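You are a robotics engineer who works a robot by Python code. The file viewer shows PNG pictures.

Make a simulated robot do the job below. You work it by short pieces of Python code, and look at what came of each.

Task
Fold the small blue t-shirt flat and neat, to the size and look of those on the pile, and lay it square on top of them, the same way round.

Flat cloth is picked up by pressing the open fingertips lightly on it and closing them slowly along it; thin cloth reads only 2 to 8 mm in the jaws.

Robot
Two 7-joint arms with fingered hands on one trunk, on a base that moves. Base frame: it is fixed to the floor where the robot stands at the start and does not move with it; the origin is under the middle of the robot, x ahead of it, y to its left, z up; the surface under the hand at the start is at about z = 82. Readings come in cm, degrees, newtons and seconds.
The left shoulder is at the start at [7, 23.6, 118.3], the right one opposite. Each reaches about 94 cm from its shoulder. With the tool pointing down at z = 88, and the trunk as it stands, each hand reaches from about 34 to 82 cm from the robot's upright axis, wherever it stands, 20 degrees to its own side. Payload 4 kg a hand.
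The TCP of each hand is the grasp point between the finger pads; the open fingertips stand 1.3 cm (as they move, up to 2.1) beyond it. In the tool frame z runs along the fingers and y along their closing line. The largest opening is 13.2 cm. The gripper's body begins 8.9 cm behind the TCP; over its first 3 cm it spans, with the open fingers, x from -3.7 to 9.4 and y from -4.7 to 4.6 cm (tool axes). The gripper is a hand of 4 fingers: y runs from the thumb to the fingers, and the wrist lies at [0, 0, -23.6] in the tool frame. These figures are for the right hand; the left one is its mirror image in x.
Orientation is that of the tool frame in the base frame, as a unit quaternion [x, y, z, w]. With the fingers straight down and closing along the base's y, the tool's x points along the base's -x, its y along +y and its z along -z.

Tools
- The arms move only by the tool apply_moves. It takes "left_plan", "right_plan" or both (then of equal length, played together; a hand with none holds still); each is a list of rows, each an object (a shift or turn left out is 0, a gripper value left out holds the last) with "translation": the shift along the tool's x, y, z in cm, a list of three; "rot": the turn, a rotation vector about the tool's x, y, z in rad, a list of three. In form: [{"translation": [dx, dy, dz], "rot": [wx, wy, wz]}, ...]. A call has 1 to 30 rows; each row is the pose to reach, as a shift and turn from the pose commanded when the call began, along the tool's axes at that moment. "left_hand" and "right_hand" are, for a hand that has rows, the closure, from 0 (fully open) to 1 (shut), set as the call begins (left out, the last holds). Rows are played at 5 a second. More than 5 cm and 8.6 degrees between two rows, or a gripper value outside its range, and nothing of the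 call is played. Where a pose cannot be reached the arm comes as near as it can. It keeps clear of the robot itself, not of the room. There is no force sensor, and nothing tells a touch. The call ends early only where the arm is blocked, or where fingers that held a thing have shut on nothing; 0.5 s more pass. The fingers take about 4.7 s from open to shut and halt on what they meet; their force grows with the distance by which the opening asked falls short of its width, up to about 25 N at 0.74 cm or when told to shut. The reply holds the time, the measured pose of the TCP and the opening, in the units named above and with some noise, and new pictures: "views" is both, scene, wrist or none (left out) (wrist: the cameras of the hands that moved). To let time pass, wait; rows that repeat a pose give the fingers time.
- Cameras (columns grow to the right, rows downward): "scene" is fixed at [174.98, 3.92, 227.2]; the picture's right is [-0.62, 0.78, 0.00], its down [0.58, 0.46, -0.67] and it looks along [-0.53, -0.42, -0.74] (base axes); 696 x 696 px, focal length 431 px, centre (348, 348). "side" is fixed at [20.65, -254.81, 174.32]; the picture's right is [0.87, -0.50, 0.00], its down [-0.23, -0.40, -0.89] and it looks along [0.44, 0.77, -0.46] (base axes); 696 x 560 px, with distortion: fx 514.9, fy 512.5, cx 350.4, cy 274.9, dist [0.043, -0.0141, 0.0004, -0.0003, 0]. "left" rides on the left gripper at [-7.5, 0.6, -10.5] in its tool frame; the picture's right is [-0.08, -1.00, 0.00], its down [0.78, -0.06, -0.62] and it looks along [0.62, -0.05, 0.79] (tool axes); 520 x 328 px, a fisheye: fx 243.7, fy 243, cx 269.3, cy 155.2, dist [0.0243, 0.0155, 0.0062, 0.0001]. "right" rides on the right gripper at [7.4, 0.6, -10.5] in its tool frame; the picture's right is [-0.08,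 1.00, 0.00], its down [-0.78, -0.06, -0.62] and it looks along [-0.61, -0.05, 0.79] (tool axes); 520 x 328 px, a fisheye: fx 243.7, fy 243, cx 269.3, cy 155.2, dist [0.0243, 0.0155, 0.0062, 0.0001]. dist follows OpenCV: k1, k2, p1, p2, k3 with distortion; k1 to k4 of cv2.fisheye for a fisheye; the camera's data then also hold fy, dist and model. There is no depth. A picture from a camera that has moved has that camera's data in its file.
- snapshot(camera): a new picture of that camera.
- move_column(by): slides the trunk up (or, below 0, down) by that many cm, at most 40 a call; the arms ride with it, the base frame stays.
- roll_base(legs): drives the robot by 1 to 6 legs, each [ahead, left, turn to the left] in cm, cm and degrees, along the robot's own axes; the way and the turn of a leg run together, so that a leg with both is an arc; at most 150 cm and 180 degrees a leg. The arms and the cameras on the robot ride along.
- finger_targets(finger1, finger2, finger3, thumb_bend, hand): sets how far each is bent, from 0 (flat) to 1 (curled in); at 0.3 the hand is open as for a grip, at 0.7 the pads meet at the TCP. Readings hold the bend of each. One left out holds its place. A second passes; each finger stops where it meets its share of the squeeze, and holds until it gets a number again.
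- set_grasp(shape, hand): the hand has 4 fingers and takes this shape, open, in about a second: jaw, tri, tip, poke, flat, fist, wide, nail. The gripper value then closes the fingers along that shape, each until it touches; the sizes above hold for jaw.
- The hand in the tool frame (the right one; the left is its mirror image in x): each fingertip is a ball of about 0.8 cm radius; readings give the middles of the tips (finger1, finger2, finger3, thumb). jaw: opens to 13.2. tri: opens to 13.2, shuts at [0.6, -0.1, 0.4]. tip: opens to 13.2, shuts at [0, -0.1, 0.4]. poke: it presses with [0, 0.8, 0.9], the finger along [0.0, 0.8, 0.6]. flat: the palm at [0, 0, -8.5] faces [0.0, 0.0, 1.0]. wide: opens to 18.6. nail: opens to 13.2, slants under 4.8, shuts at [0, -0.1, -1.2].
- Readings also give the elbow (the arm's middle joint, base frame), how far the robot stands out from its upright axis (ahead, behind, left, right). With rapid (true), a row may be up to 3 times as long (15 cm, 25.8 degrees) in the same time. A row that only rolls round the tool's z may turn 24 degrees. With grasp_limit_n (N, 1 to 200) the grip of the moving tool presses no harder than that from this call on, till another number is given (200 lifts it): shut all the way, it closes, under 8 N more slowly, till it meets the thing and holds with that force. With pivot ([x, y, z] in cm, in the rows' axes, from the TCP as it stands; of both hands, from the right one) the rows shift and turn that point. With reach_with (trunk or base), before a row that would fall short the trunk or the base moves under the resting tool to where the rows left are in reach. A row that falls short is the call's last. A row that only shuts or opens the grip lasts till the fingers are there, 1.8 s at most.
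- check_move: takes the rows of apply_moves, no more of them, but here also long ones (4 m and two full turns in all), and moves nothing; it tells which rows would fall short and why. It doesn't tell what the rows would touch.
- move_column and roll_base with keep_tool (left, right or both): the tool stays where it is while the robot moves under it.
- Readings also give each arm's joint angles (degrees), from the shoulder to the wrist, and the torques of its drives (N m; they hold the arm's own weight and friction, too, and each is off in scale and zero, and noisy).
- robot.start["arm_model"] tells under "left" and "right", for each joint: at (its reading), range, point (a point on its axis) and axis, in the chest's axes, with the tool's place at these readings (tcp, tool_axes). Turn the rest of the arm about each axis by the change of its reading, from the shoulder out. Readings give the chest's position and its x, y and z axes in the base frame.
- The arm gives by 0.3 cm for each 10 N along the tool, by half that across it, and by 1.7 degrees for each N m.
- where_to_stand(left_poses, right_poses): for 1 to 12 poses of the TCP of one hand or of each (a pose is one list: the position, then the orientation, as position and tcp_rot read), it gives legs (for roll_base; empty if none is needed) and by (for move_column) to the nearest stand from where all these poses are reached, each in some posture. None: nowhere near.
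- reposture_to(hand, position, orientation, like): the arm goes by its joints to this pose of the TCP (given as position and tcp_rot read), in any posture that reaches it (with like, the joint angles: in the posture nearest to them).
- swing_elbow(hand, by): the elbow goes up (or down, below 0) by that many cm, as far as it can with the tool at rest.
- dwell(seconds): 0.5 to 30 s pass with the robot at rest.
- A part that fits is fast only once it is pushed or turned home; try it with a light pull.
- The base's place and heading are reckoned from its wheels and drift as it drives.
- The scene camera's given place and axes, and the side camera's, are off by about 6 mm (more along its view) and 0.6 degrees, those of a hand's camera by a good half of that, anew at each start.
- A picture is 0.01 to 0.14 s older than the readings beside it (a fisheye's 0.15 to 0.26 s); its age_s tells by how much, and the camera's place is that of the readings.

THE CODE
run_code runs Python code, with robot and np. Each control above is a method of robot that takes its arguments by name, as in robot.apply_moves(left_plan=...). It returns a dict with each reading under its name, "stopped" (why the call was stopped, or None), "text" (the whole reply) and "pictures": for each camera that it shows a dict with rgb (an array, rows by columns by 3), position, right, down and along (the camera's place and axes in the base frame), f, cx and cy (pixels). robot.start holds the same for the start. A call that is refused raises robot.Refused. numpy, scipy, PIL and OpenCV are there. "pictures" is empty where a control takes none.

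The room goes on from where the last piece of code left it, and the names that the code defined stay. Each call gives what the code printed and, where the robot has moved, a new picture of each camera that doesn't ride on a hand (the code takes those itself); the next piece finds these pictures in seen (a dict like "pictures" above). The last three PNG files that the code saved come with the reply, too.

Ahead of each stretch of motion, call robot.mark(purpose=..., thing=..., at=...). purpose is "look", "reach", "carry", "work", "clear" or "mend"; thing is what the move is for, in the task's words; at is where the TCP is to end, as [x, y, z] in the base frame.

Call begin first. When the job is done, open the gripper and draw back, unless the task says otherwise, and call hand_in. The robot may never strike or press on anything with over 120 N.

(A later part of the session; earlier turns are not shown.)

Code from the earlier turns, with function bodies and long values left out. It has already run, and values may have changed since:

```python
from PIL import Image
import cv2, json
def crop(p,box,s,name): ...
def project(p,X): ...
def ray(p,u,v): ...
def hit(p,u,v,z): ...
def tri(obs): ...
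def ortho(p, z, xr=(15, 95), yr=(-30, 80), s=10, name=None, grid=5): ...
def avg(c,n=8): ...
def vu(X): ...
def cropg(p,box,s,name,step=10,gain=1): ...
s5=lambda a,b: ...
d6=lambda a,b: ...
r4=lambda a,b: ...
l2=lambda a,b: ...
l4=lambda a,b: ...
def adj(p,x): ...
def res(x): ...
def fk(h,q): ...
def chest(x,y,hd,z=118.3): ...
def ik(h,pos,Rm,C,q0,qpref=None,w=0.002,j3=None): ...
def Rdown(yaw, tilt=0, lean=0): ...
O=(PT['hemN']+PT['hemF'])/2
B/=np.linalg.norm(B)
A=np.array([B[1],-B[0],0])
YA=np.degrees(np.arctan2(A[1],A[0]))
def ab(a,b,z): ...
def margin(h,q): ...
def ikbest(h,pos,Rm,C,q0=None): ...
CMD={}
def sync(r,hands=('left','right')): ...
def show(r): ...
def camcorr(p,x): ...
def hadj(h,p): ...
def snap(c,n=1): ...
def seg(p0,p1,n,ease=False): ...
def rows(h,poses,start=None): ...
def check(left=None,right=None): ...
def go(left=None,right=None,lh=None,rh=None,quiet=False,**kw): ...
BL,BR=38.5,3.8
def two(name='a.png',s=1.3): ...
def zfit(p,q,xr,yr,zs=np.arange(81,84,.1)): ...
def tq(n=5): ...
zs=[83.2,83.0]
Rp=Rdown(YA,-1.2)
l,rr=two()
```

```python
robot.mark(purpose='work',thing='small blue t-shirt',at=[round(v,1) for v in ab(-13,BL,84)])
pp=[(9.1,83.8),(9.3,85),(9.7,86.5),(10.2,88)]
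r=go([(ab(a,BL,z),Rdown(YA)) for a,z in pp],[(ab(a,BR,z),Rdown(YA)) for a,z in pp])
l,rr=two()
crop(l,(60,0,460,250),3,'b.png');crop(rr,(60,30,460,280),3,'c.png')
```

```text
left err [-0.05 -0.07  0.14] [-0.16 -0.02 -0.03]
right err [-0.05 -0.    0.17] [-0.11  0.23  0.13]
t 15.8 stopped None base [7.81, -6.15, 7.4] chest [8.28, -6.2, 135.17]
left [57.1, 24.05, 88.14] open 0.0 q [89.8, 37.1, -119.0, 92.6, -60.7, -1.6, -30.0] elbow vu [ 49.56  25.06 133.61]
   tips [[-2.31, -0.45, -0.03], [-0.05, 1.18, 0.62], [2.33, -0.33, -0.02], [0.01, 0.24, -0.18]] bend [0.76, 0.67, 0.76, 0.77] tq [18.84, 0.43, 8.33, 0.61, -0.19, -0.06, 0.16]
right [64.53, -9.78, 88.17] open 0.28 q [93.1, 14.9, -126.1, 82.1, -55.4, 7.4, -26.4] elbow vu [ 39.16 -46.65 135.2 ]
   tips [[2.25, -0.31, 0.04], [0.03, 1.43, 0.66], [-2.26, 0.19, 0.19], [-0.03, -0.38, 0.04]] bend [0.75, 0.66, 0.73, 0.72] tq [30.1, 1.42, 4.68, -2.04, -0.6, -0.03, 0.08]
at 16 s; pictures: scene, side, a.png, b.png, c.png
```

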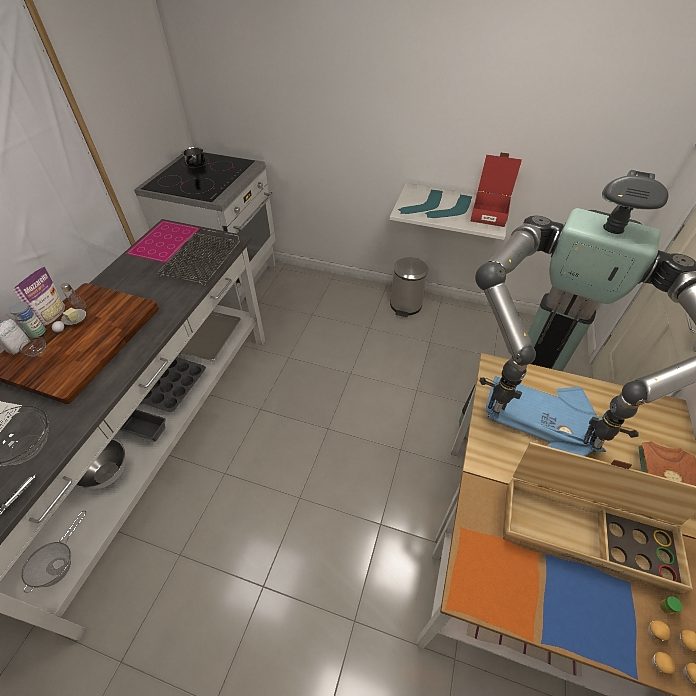

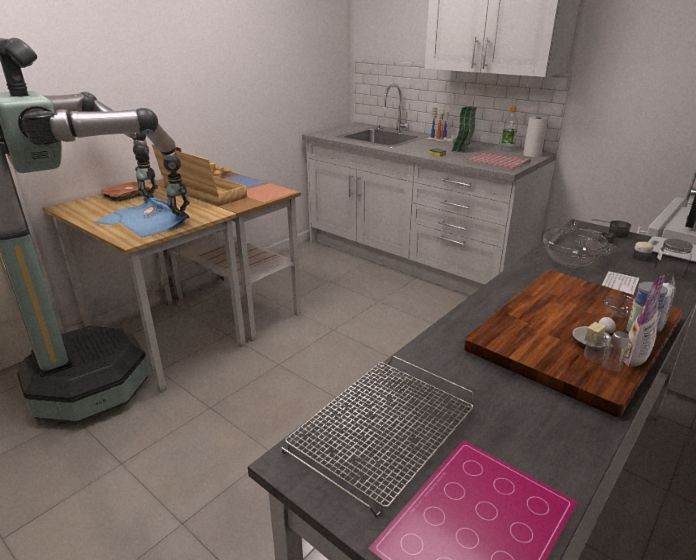

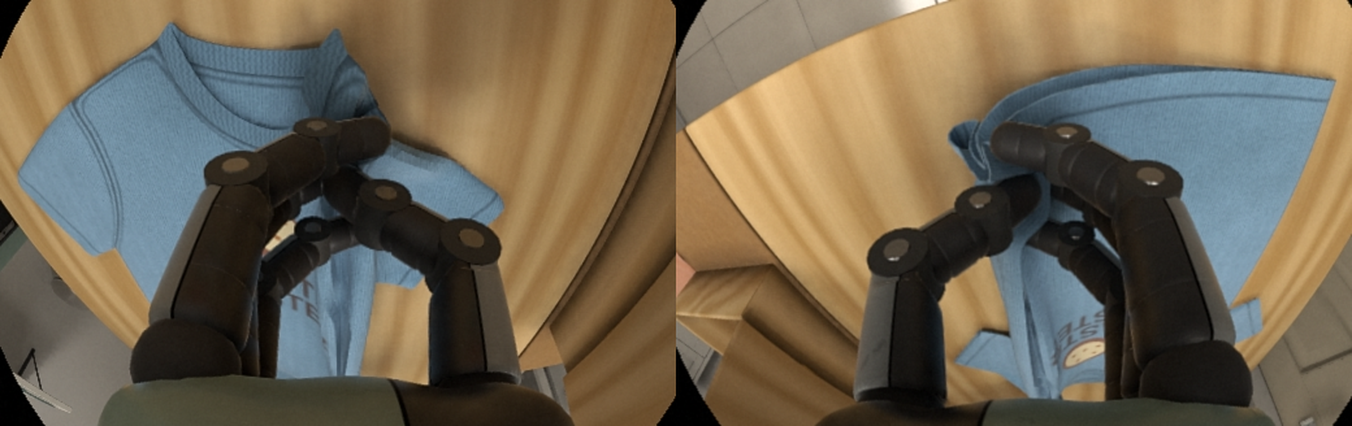

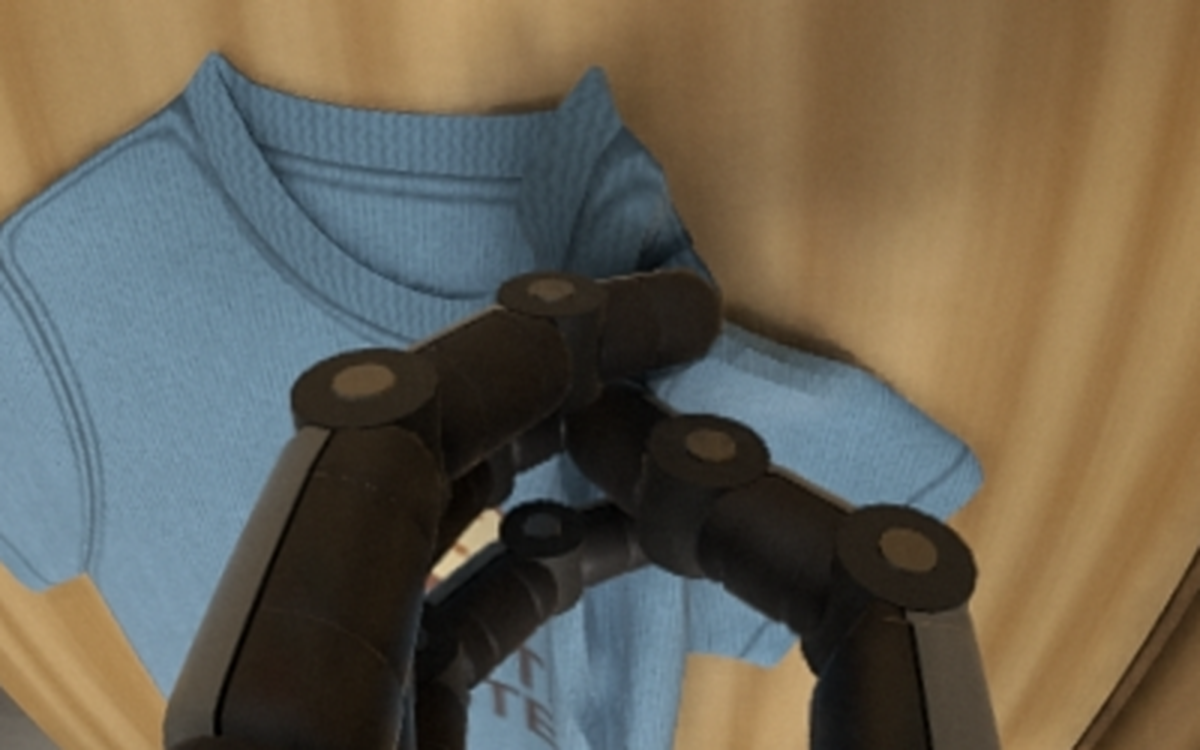

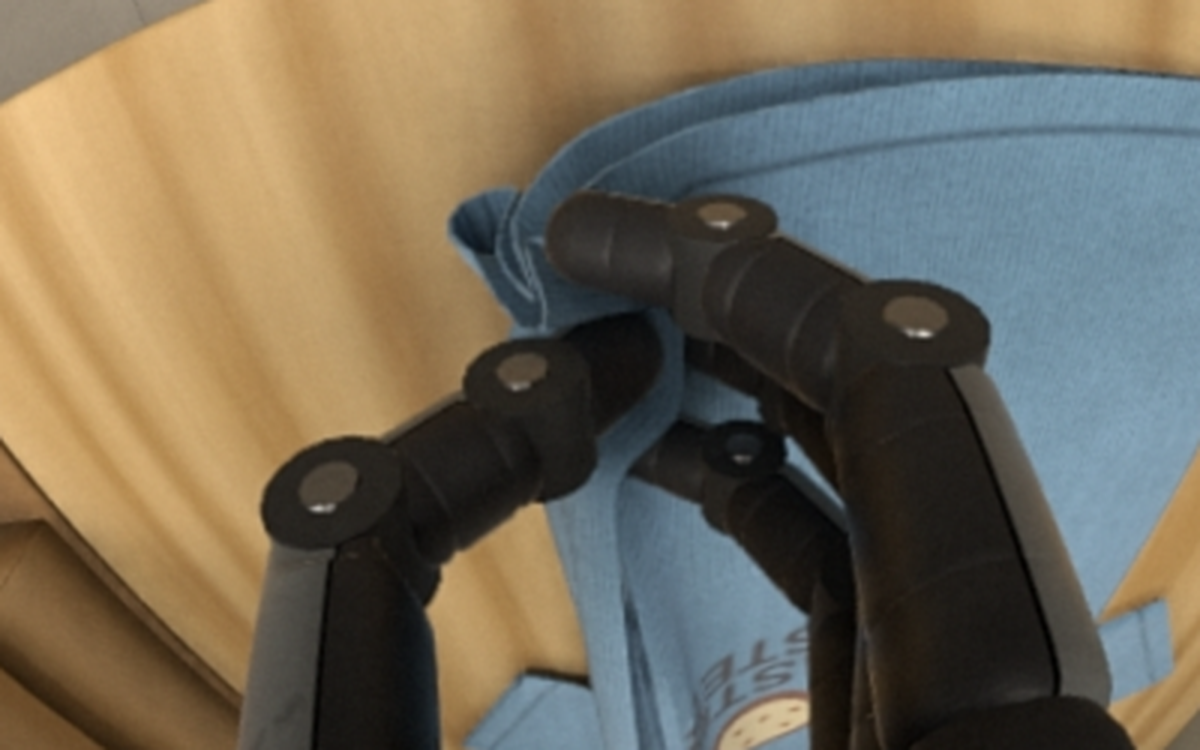

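```python
robot.mark(purpose='mend',thing='small blue t-shirt',at=[round(v,1) for v in ab(9.5,BL,83.5)])
pp=[(10.1,87.8),(10.0,87.5),(9.9,87.2),(9.8,86.9),(9.7,86.7),(9.6,86.5),(9.5,86.3),(9.5,86.2)]
r=go([(ab(a,BL,z),Rdown(YA)) for a,z in pp],None,0.6)
l=snap('left',3)
crop(l,(0,0,520,328),2.3,'a.png')
def orthoab(p,z,ar,br,s=20,name=None,grid=2,fr=None):
    # picture: up = +a, left = +b
    O_,A_,B_=fr or (O,A,B)
    xs=ar[1]-(np.arange(int((ar[1]-ar[0])*s))+.5)/s; ys=br[1]-(np.arange(int((br[1]-br[0])*s))+.5)/s
    Y,X=np.meshgrid(ys,xs); W=O_+X[...,None]*A_+Y[...,None]*B_; W[...,2]=z
    uv=project(p,W).astype(np.float32)
    im=cv2.remap(np.ascontiguousarray(p['rgb']),uv[...,0],uv[...,1],cv2.INTER_CUBIC)
    if grid:
        ov=im.copy(); gx=range(int(np.ceil(ar[0]/grid)*grid),int(ar[1])+1,grid); gy=range(int(np.ceil(br[0]/grid)*grid),int(br[1])+1,grid)
        for x in gx: r=int((ar[1]-x)*s); cv2.line(ov,(0,r),(im.shape[1],r),(255,255,255),1)
        for y in gy: c=int((br[1]-y)*s); cv2.line(ov,(c,0),(c,im.shape[0]),(255,255,255),1)
        im=cv2.addWeighted(im,.82,ov,.18,0)
        for x in gx: cv2.putText(im,str(x),(2,int((ar[1]-x)*s)+4),0,.4,(255,255,0),1)
        for y in gy: cv2.putText(im,str(y),(int((br[1]-y)*s)-8,12),0,.4,(255,255,0),1)
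    if name: Image.fromarray(im).save(name)
    return im
orthoab(l,82.4,(-8,28),(20,50),s=25,name='b.png');
```

```text
left err [-0.1  -0.09  0.1 ] [-0.16 -0.02 -0.03]
t 18.3 stopped None base [7.81, -6.15, 7.4] chest [8.29, -6.21, 135.17]
left [56.37, 23.88, 86.3] open 5.27 q [87.7, 36.9, -119.4, 92.3, -59.1, -3.2, -30.2] elbow vu [ 49.54  25.06 132.5 ]
   tips [[-2.21, 3.37, 0.5], [-0.01, 3.43, 0.47], [2.3, 3.34, 0.5], [-0.02, -3.56, 0.37]] bend [0.54, 0.54, 0.54, 0.54] tq [18.64, 0.35, 8.5, 1.24, 0.13, -0.06, 0.2]
right [64.49, -9.82, 88.18] open 0.0 q [93.2, 15.0, -126.1, 82.3, -55.4, 7.3, -26.3] elbow vu [ 39.13 -46.72 135.2 ]
   tips [[2.38, -0.52, -0.1], [-0.04, 1.57, 0.8], [-2.26, -0.46, -0.02], [0.02, 0.11, -0.07]] bend [0.77, 0.64, 0.76, 0.76] tq [30.5, 0.99, 4.92, -2.15, -0.44, -0.06, 0.09]
at 18 s; pictures: scene, side, a.png, b.png
```

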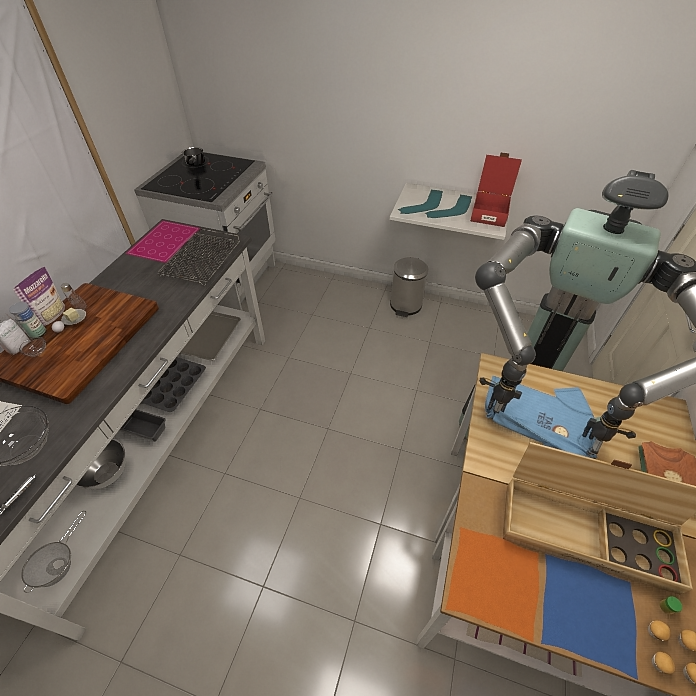

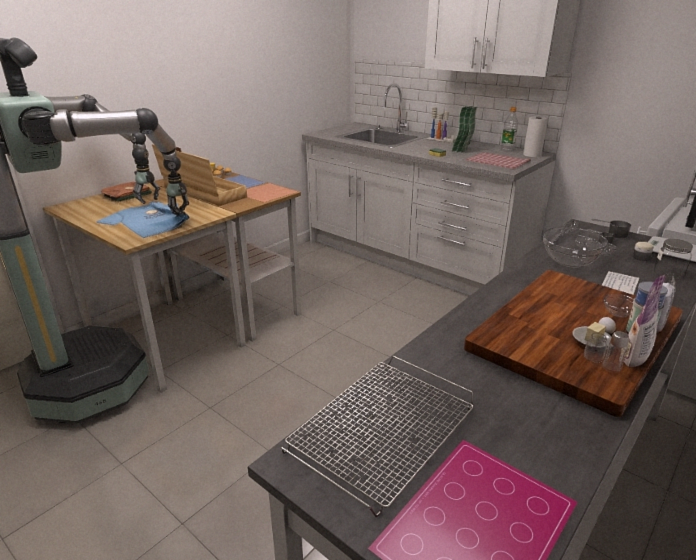

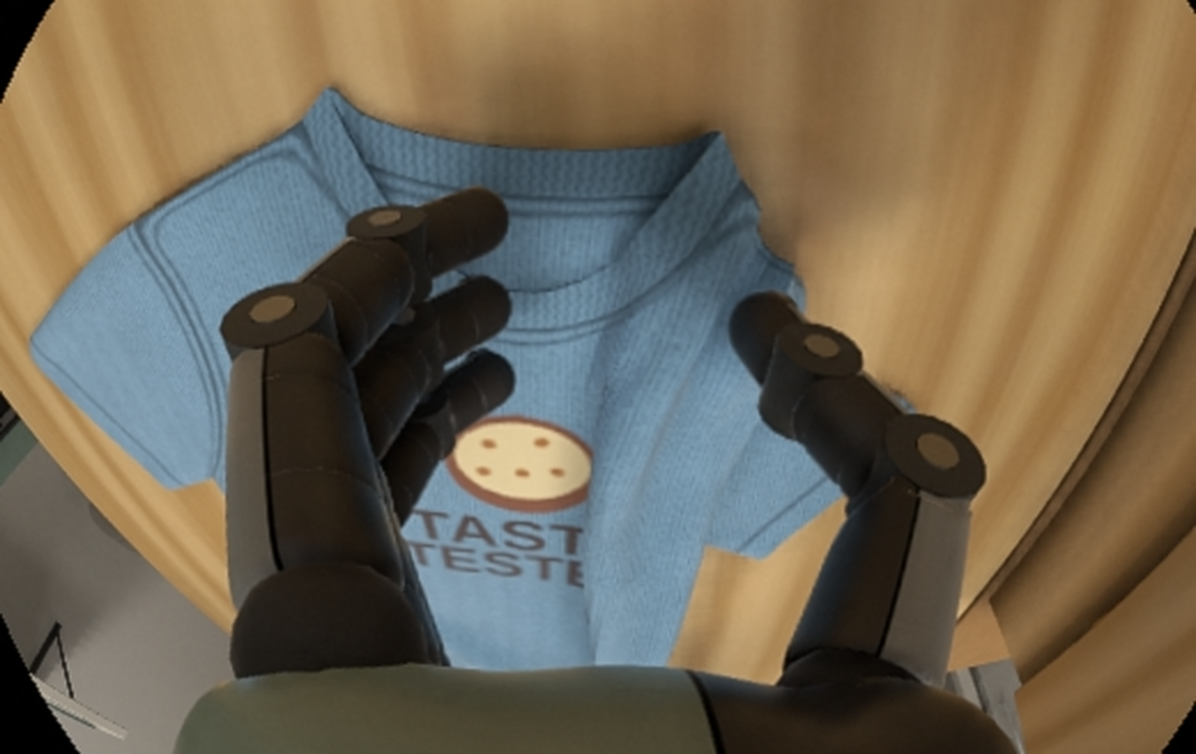

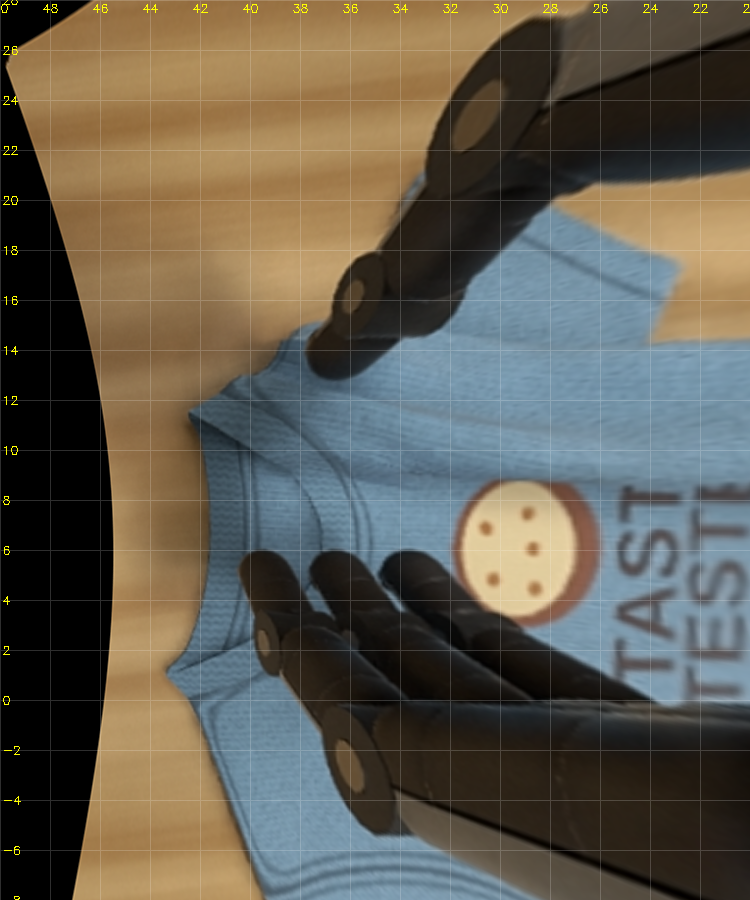

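```python
rr=snap('right',3);s=snap('scene',4);d=snap('side',8)
crop(rr,(0,0,520,328),2.3,'a.png')
orthoab(s,82.4,(-26,28),(-8,52),s=15,name='b.png');
cropg(d,(80,170,220,250),8,'c.png')
```

```text
at 18 s; pictures: a.png, b.png, c.png
```

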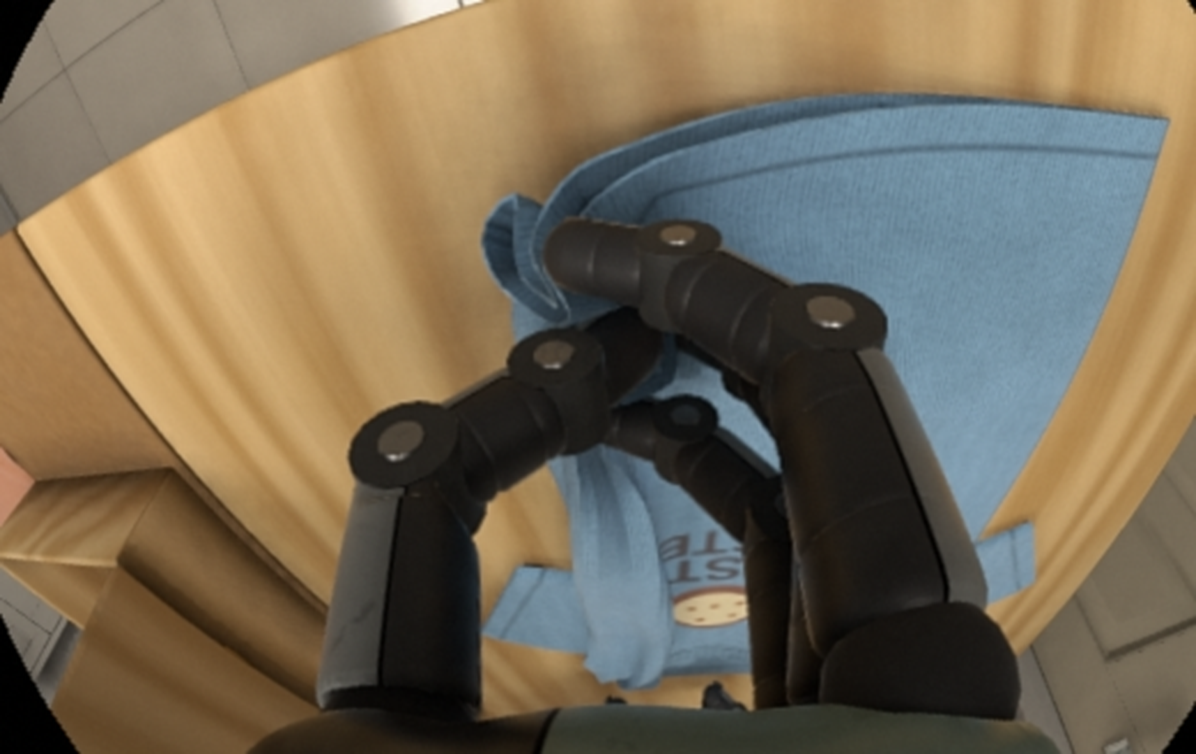

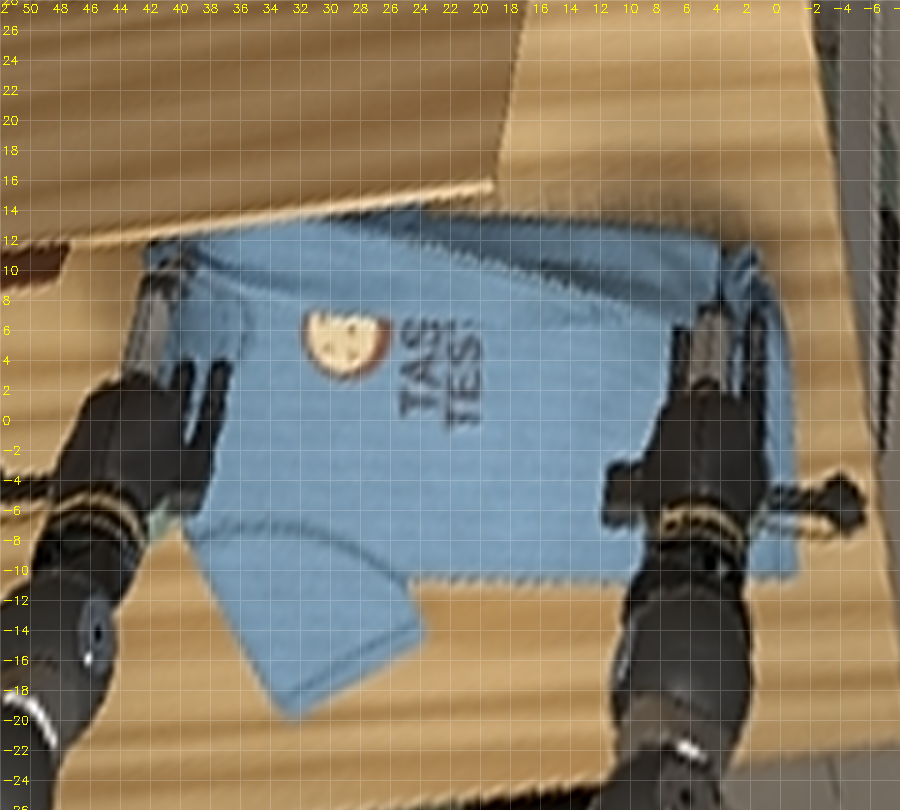

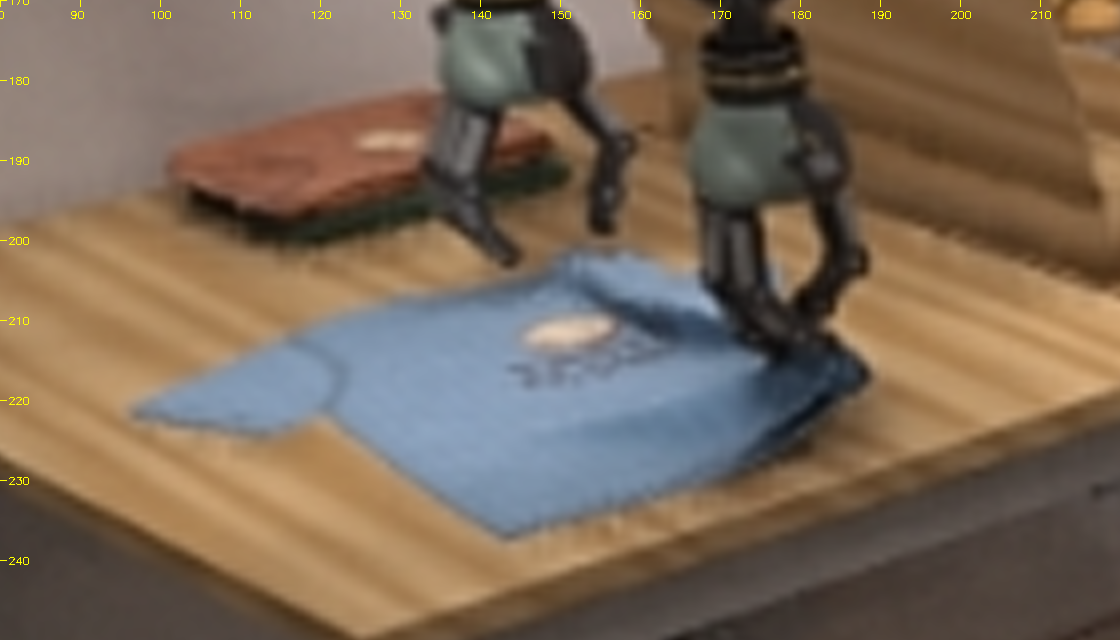

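```python
Rt=Rdown(YA,14)
robot.mark(purpose='mend',thing='small blue t-shirt',at=[round(v,1) for v in ab(26.5,31.5,83.6)])
p1=(ab(15,33.5,87),Rdown(YA,8)); p2=(ab(18.6,30.2,85.6),Rt); p3=(ab(18.8,30,83.45),Rt)
pl=seg(CMD['left'],p1,3)+seg(p1,p2,2)+[(ab(18.8,30,84.4),Rt),(ab(18.8,30,83.8),Rt),p3]
p4=(ab(26.3,31.8,83.45),Rt)
check(pl+seg(p3,p4,6))
r=go(pl,None,0.85)
l=snap('left',2);crop(l,(0,0,520,328),2.3,'a.png')
```

```text
every row is in reach
left fingertips at the last pose, as now bent (base frame): [[70.6, 22.5, 82.3], [71.1, 20.3, 82.3], [71.6, 18.0, 82.3], [77.7, 21.7, 84.1]]
left err [-0.02 -0.1   0.51] [ 0.05 -0.13 -0.01]
t 20.4 stopped None base [7.81, -6.15, 7.4] chest [8.17, -6.31, 135.42]
left [67.35, 17.56, 83.96] open 1.93 q [83.2, 21.9, -119.6, 76.8, -50.4, -11.7, -29.1] elbow vu [ 51.2   16.32 130.01]
   tips [[-2.28, 1.6, 0.49], [-0.01, 1.62, 0.47], [2.33, 1.66, 0.43], [0.01, -1.85, 0.31]] bend [0.66, 0.66, 0.65, 0.64] tq [16.46, -0.38, 6.29, 0.74, 0.28, 0.19, 0.19]
right [64.44, -9.88, 88.18] open 0.0 q [93.0, 14.7, -126.6, 82.0, -54.9, 7.5, -26.3] elbow vu [ 39.2  -46.54 135.39]
   tips [[2.32, -0.76, -0.13], [-0.04, 1.57, 0.8], [-2.26, -0.46, -0.02], [0.02, 0.11, -0.07]] bend [0.77, 0.64, 0.76, 0.76] tq [29.6, 1.06, 4.65, -2.12, -0.43, 0.0, 0.08]
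at 21 s; pictures: scene, side, a.png
```

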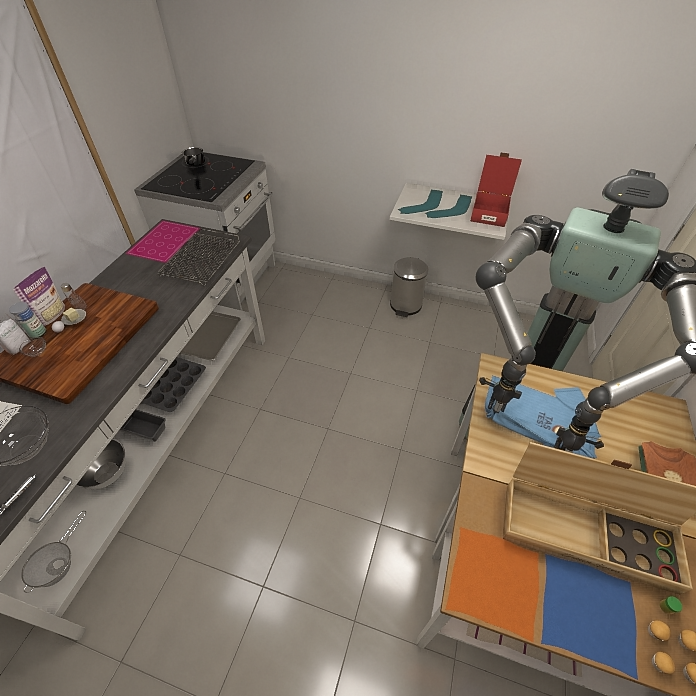

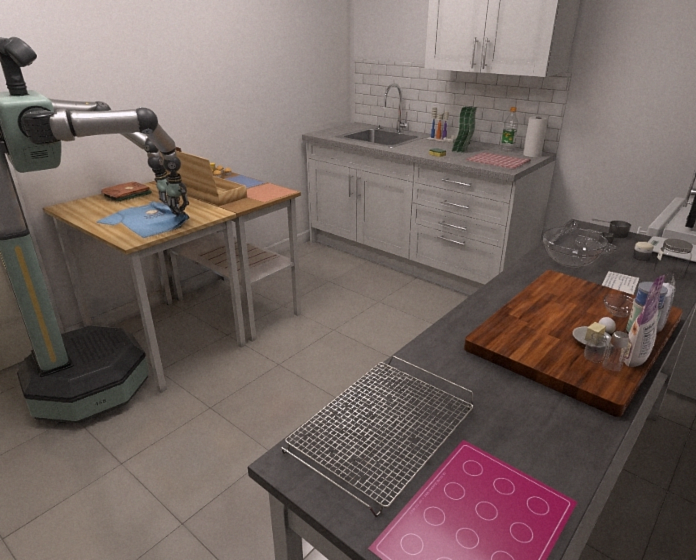

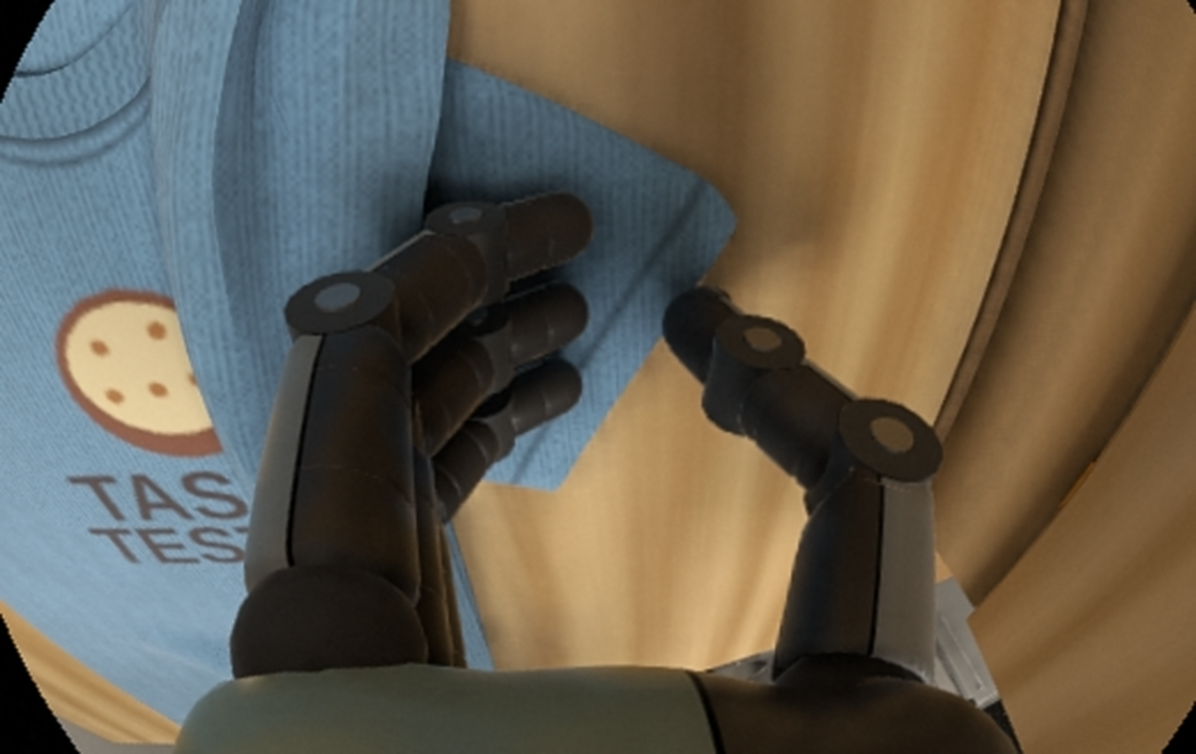

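```python
p3b=(ab(18.8,30,83.55),Rt); p4=(ab(26.0,31.5,83.55),Rt)
r=go(seg(p3b,p4,7,True))
l=snap('left',2);crop(l,(0,0,520,328),2.3,'a.png')
orthoab(l,82.4,(-4,34),(18,50),s=22,name='b.png');
rr=snap('right',2);crop(rr,(0,0,520,328),2.3,'c.png')
```

```text
left err [-0.03 -0.3   0.54] [-0.07  0.11  0.06]
t 22.6 stopped None base [7.81, -6.15, 7.4] chest [8.19, -6.33, 135.41]
left [74.05, 20.36, 84.09] open 1.98 q [81.5, 15.4, -120.1, 55.7, -49.2, -0.4, -38.9] elbow vu [ 51.17  12.38 128.8 ]
   tips [[-2.35, 1.79, 0.51], [-0.03, 1.84, 0.69], [2.31, 1.84, 0.55], [0.01, -1.85, 0.31]] bend [0.64, 0.64, 0.64, 0.64] tq [18.7, 0.95, 4.75, -1.63, 0.36, -0.57, 0.11]
right [64.46, -9.86, 88.18] open 0.0 q [93.1, 14.7, -126.5, 82.0, -54.9, 7.5, -26.3] elbow vu [ 39.2  -46.54 135.39]
   tips [[2.32, -0.76, -0.13], [-0.04, 1.57, 0.8], [-2.26, -0.46, -0.02], [0.02, 0.11, -0.07]] bend [0.77, 0.64, 0.76, 0.76] tq [29.94, 2.01, 4.14, -1.74, -0.85, 0.0, 0.14]
at 23 s; pictures: scene, side, a.png, b.png, c.png
```

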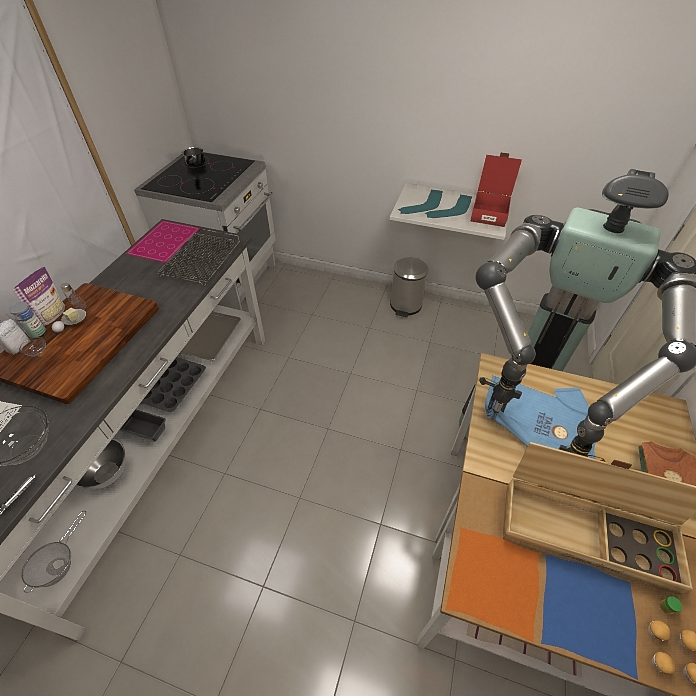

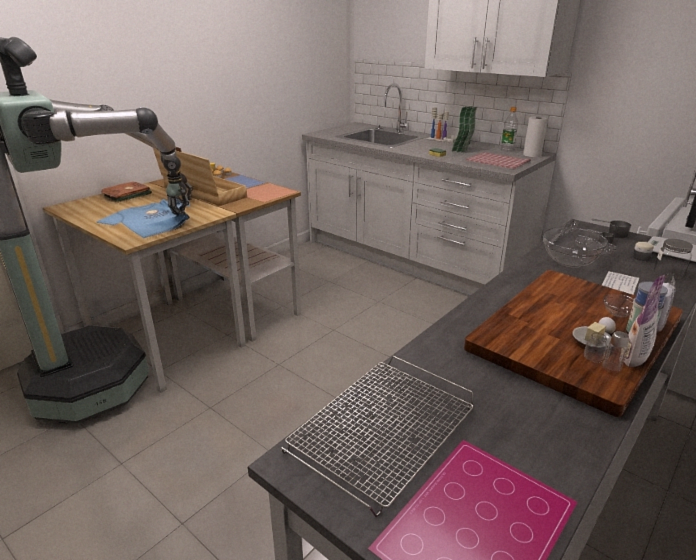

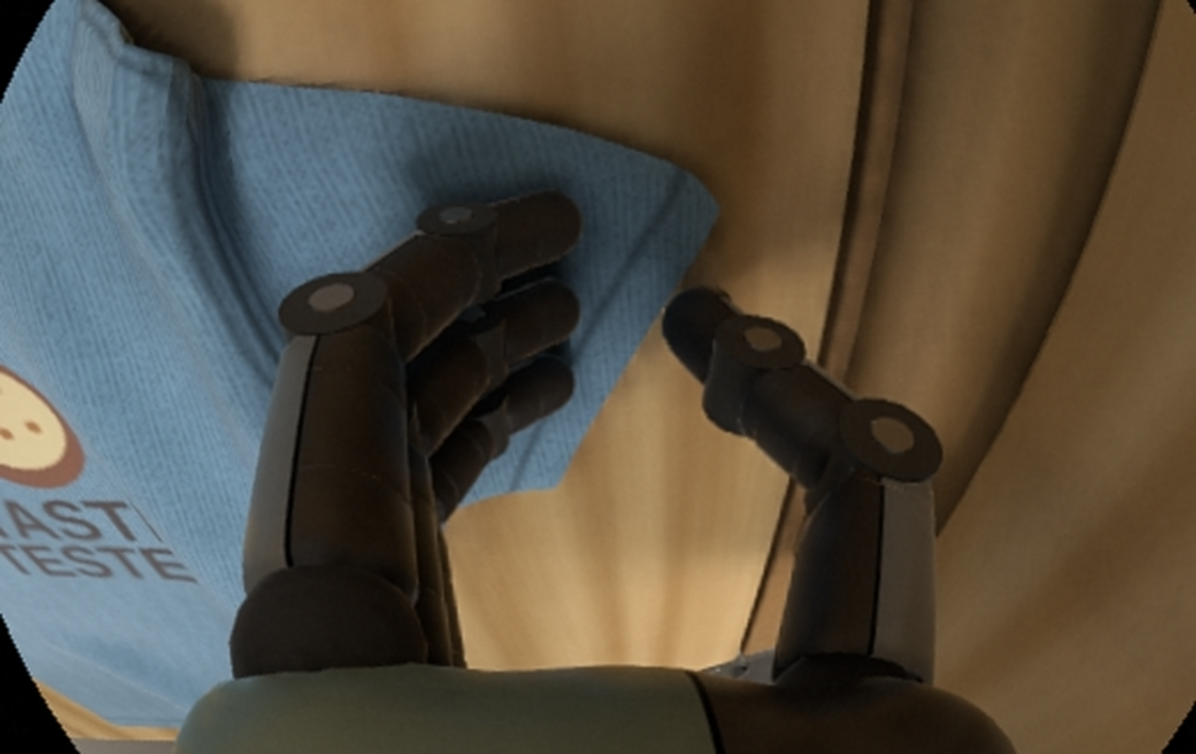

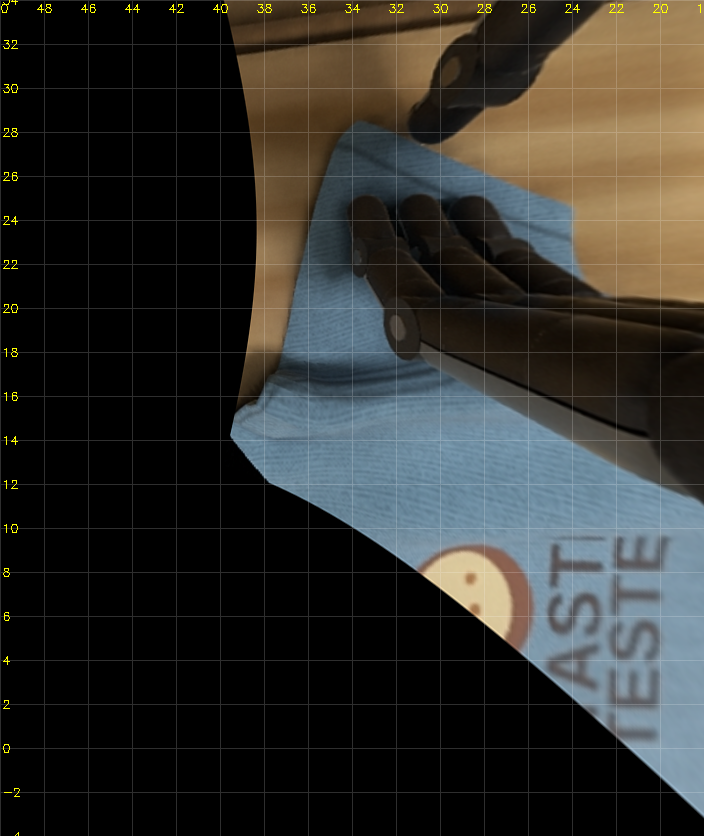

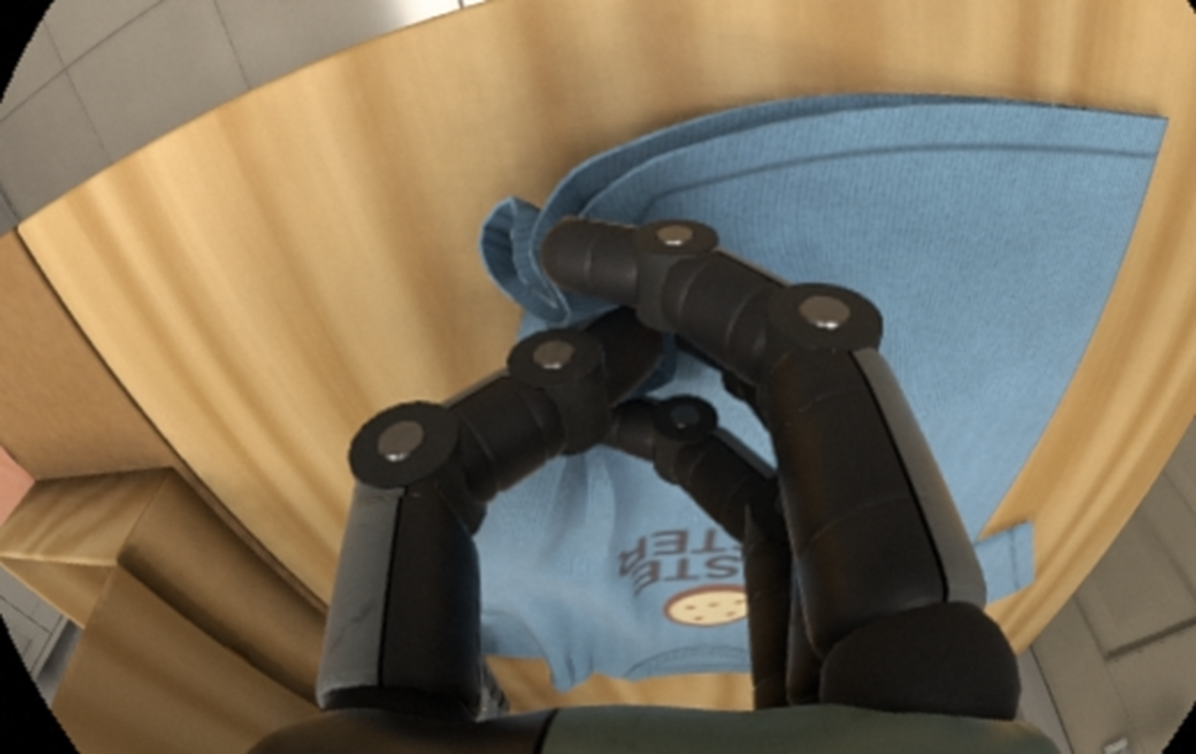

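```python
robot.mark(purpose='reach',thing='small blue t-shirt',at=[round(v,1) for v in ab(14,35,83.5)])
p1=(ab(25,31.8,86.3),Rdown(YA,12)); p2=(ab(17,34.3,87.5),Rdown(YA,3)); p3=(ab(14,35,86.3),Rdown(YA,-1.5))
r=go([(ab(25.9,31.5,84.8),Rt),p1]+seg(p1,p2,3)+seg(p2,p3,3),None,0.56)
l=snap('left',2);crop(l,(0,0,520,328),2.3,'a.png')
orthoab(l,82.4,(-4,34),(18,50),s=22,name='b.png');
```

```text
left err [-0.05 -0.1   0.12] [-0.23 -0.14 -0.02]
t 24.8 stopped None base [7.81, -6.15, 7.4] chest [8.28, -6.22, 135.41]
left [61.56, 21.41, 86.42] open 5.7 q [85.6, 27.8, -116.7, 77.7, -61.6, 3.2, -33.8] elbow vu [ 50.93  19.72 131.6 ]
   tips [[-2.35, 3.76, 0.48], [0.02, 3.74, 0.47], [2.4, 3.76, 0.48], [0.02, -3.87, 0.29]] bend [0.52, 0.53, 0.52, 0.53] tq [20.17, 0.27, 8.22, 0.16, 0.04, 0.06, 0.16]
right [64.48, -9.83, 88.19] open 0.0 q [93.1, 14.8, -126.5, 82.2, -54.9, 7.4, -26.2] elbow vu [ 39.17 -46.65 135.4 ]
   tips [[2.32, -0.76, -0.13], [-0.04, 1.57, 0.8], [-2.26, -0.46, -0.02], [0.02, 0.11, -0.07]] bend [0.77, 0.64, 0.76, 0.76] tq [30.1, 1.37, 5.13, -2.37, -0.43, -0.03, 0.1]
at 25 s; pictures: scene, side, a.png, b.png
```

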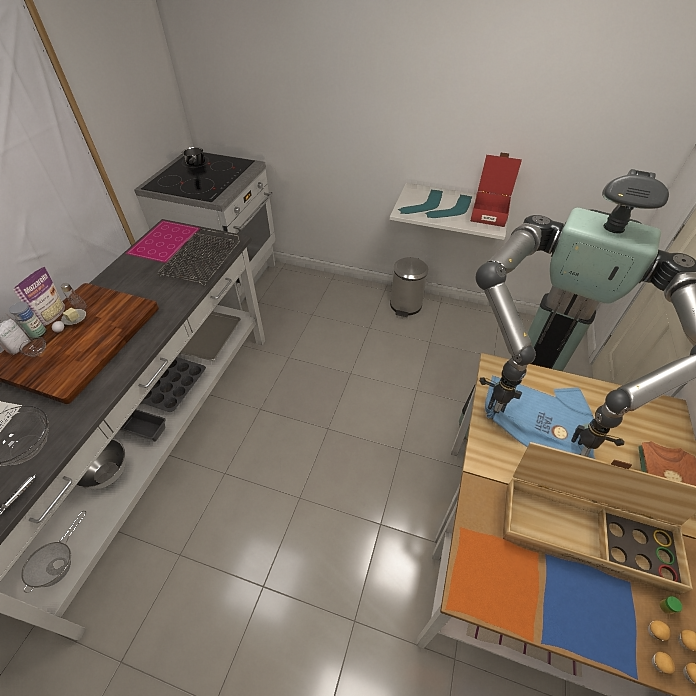

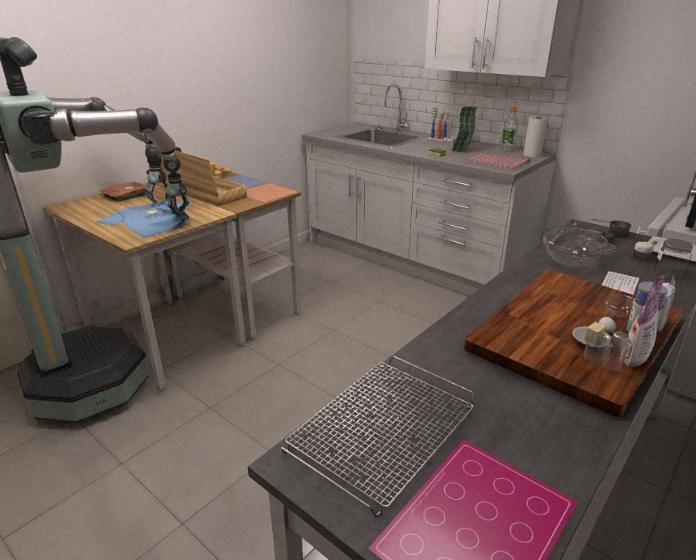

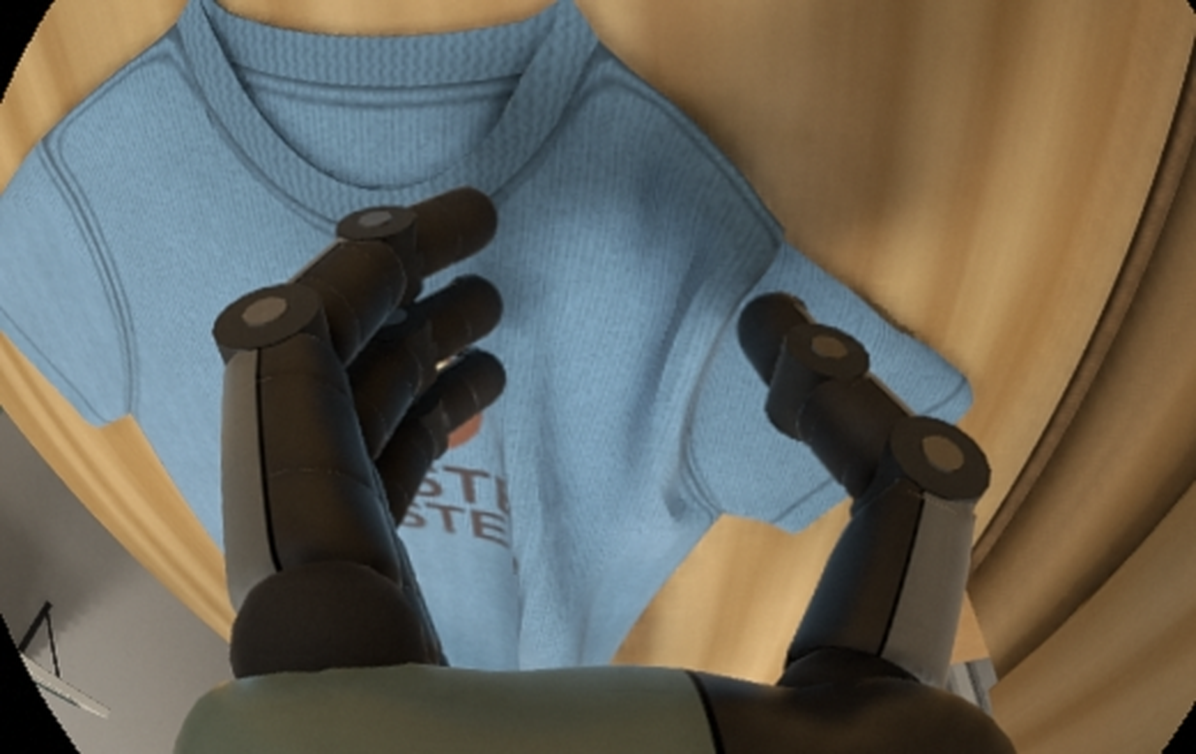

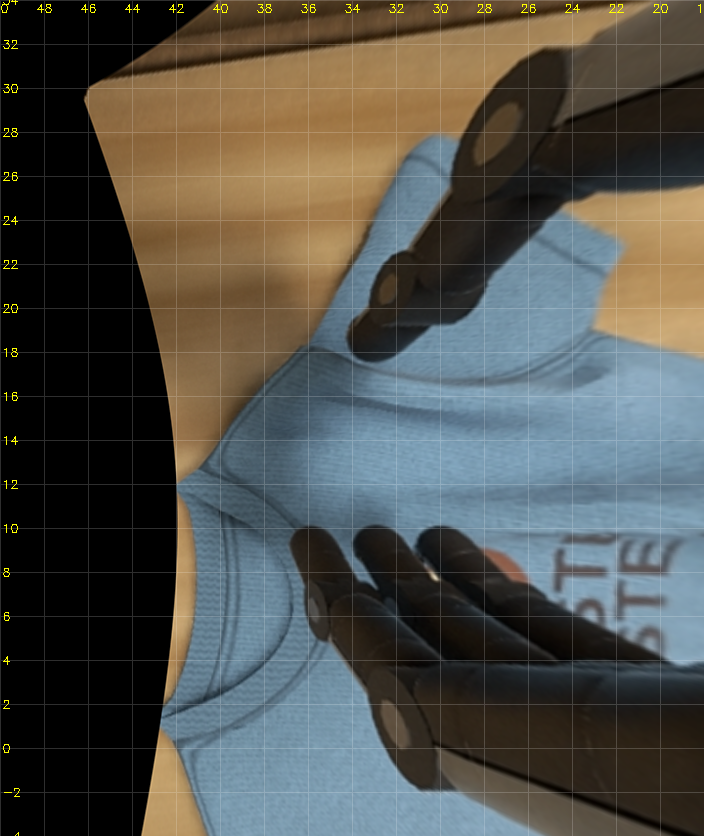

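```python
R0_=Rdown(YA,0)
r=go([(ab(14.15,34.4,85.2),R0_),(ab(14.3,33.9,84.2),R0_),(ab(14.3,33.8,83.6),R0_),(ab(14.3,33.8,83.3),R0_)])
r=go([(ab(14.3,33.8,z),R0_) for z in np.linspace(83.3,83.05,14)],None,1.0,grasp_limit_n=7)
l=snap('left',2);crop(l,(0,0,520,328),2.3,'a.png')
```

```text
left err [-0.02 -0.15  0.37] [-0.16 -0.02 -0.03]
t 26.1 stopped None base [7.81, -6.15, 7.4] chest [8.2, -6.3, 135.3]
left [62.14, 20.26, 83.67] open 5.73 q [83.6, 24.7, -119.0, 74.8, -57.7, 2.1, -33.0] elbow vu [ 51.04  17.95 130.1 ]
   tips [[-2.35, 3.76, 0.48], [0.02, 3.74, 0.47], [2.4, 3.76, 0.48], [0.02, -3.87, 0.29]] bend [0.52, 0.53, 0.52, 0.53] tq [17.84, 0.01, 6.5, 0.32, 0.15, -0.08, 0.16]
right [64.47, -9.86, 88.2] open 0.0 q [93.2, 14.8, -126.5, 82.2, -55.0, 7.5, -26.2] elbow vu [ 39.2  -46.54 135.41]
   tips [[2.32, -0.76, -0.13], [-0.04, 1.57, 0.8], [-2.26, -0.46, -0.02], [0.02, 0.11, -0.07]] bend [0.77, 0.64, 0.76, 0.76] tq [29.7, 0.78, 4.88, -2.16, -0.36, 0.02, 0.09]
left err [ 0.06 -0.17  0.69] [ 0.03 -0.32 -0.03]
t 32.1 stopped None base [7.81, -6.15, 7.4] chest [8.16, -6.29, 135.29]
left [62.22, 20.24, 83.74] open 0.0 q [83.6, 24.6, -119.0, 74.8, -57.7, 1.9, -32.9] elbow vu [ 51.01  17.86 130.19]
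   tips [[-2.24, 0.33, 0.47], [0.07, 0.79, 0.6], [2.27, 0.38, 0.51], [-0.03, -1.34, 0.39]] bend [0.72, 0.7, 0.72, 0.69] tq [15.2, -0.08, 5.76, 1.04, 0.53, 0.07, 0.2]
right [64.47, -9.86, 88.2] open 0.0 q [93.2, 14.7, -126.5, 82.0, -55.0, 7.6, -26.2] elbow vu [ 39.19 -46.55 135.31]
   tips [[2.31, -0.83, -0.1], [-0.04, 1.57, 0.8], [-2.31, -0.71, -0.08], [-0.04, 0.2, -0.08]] bend [0.77, 0.64, 0.77, 0.75] tq [30.28, 1.34, 4.86, -1.52, -0.47, 0.02, 0.12]
at 32 s; pictures: scene, side, a.png
```

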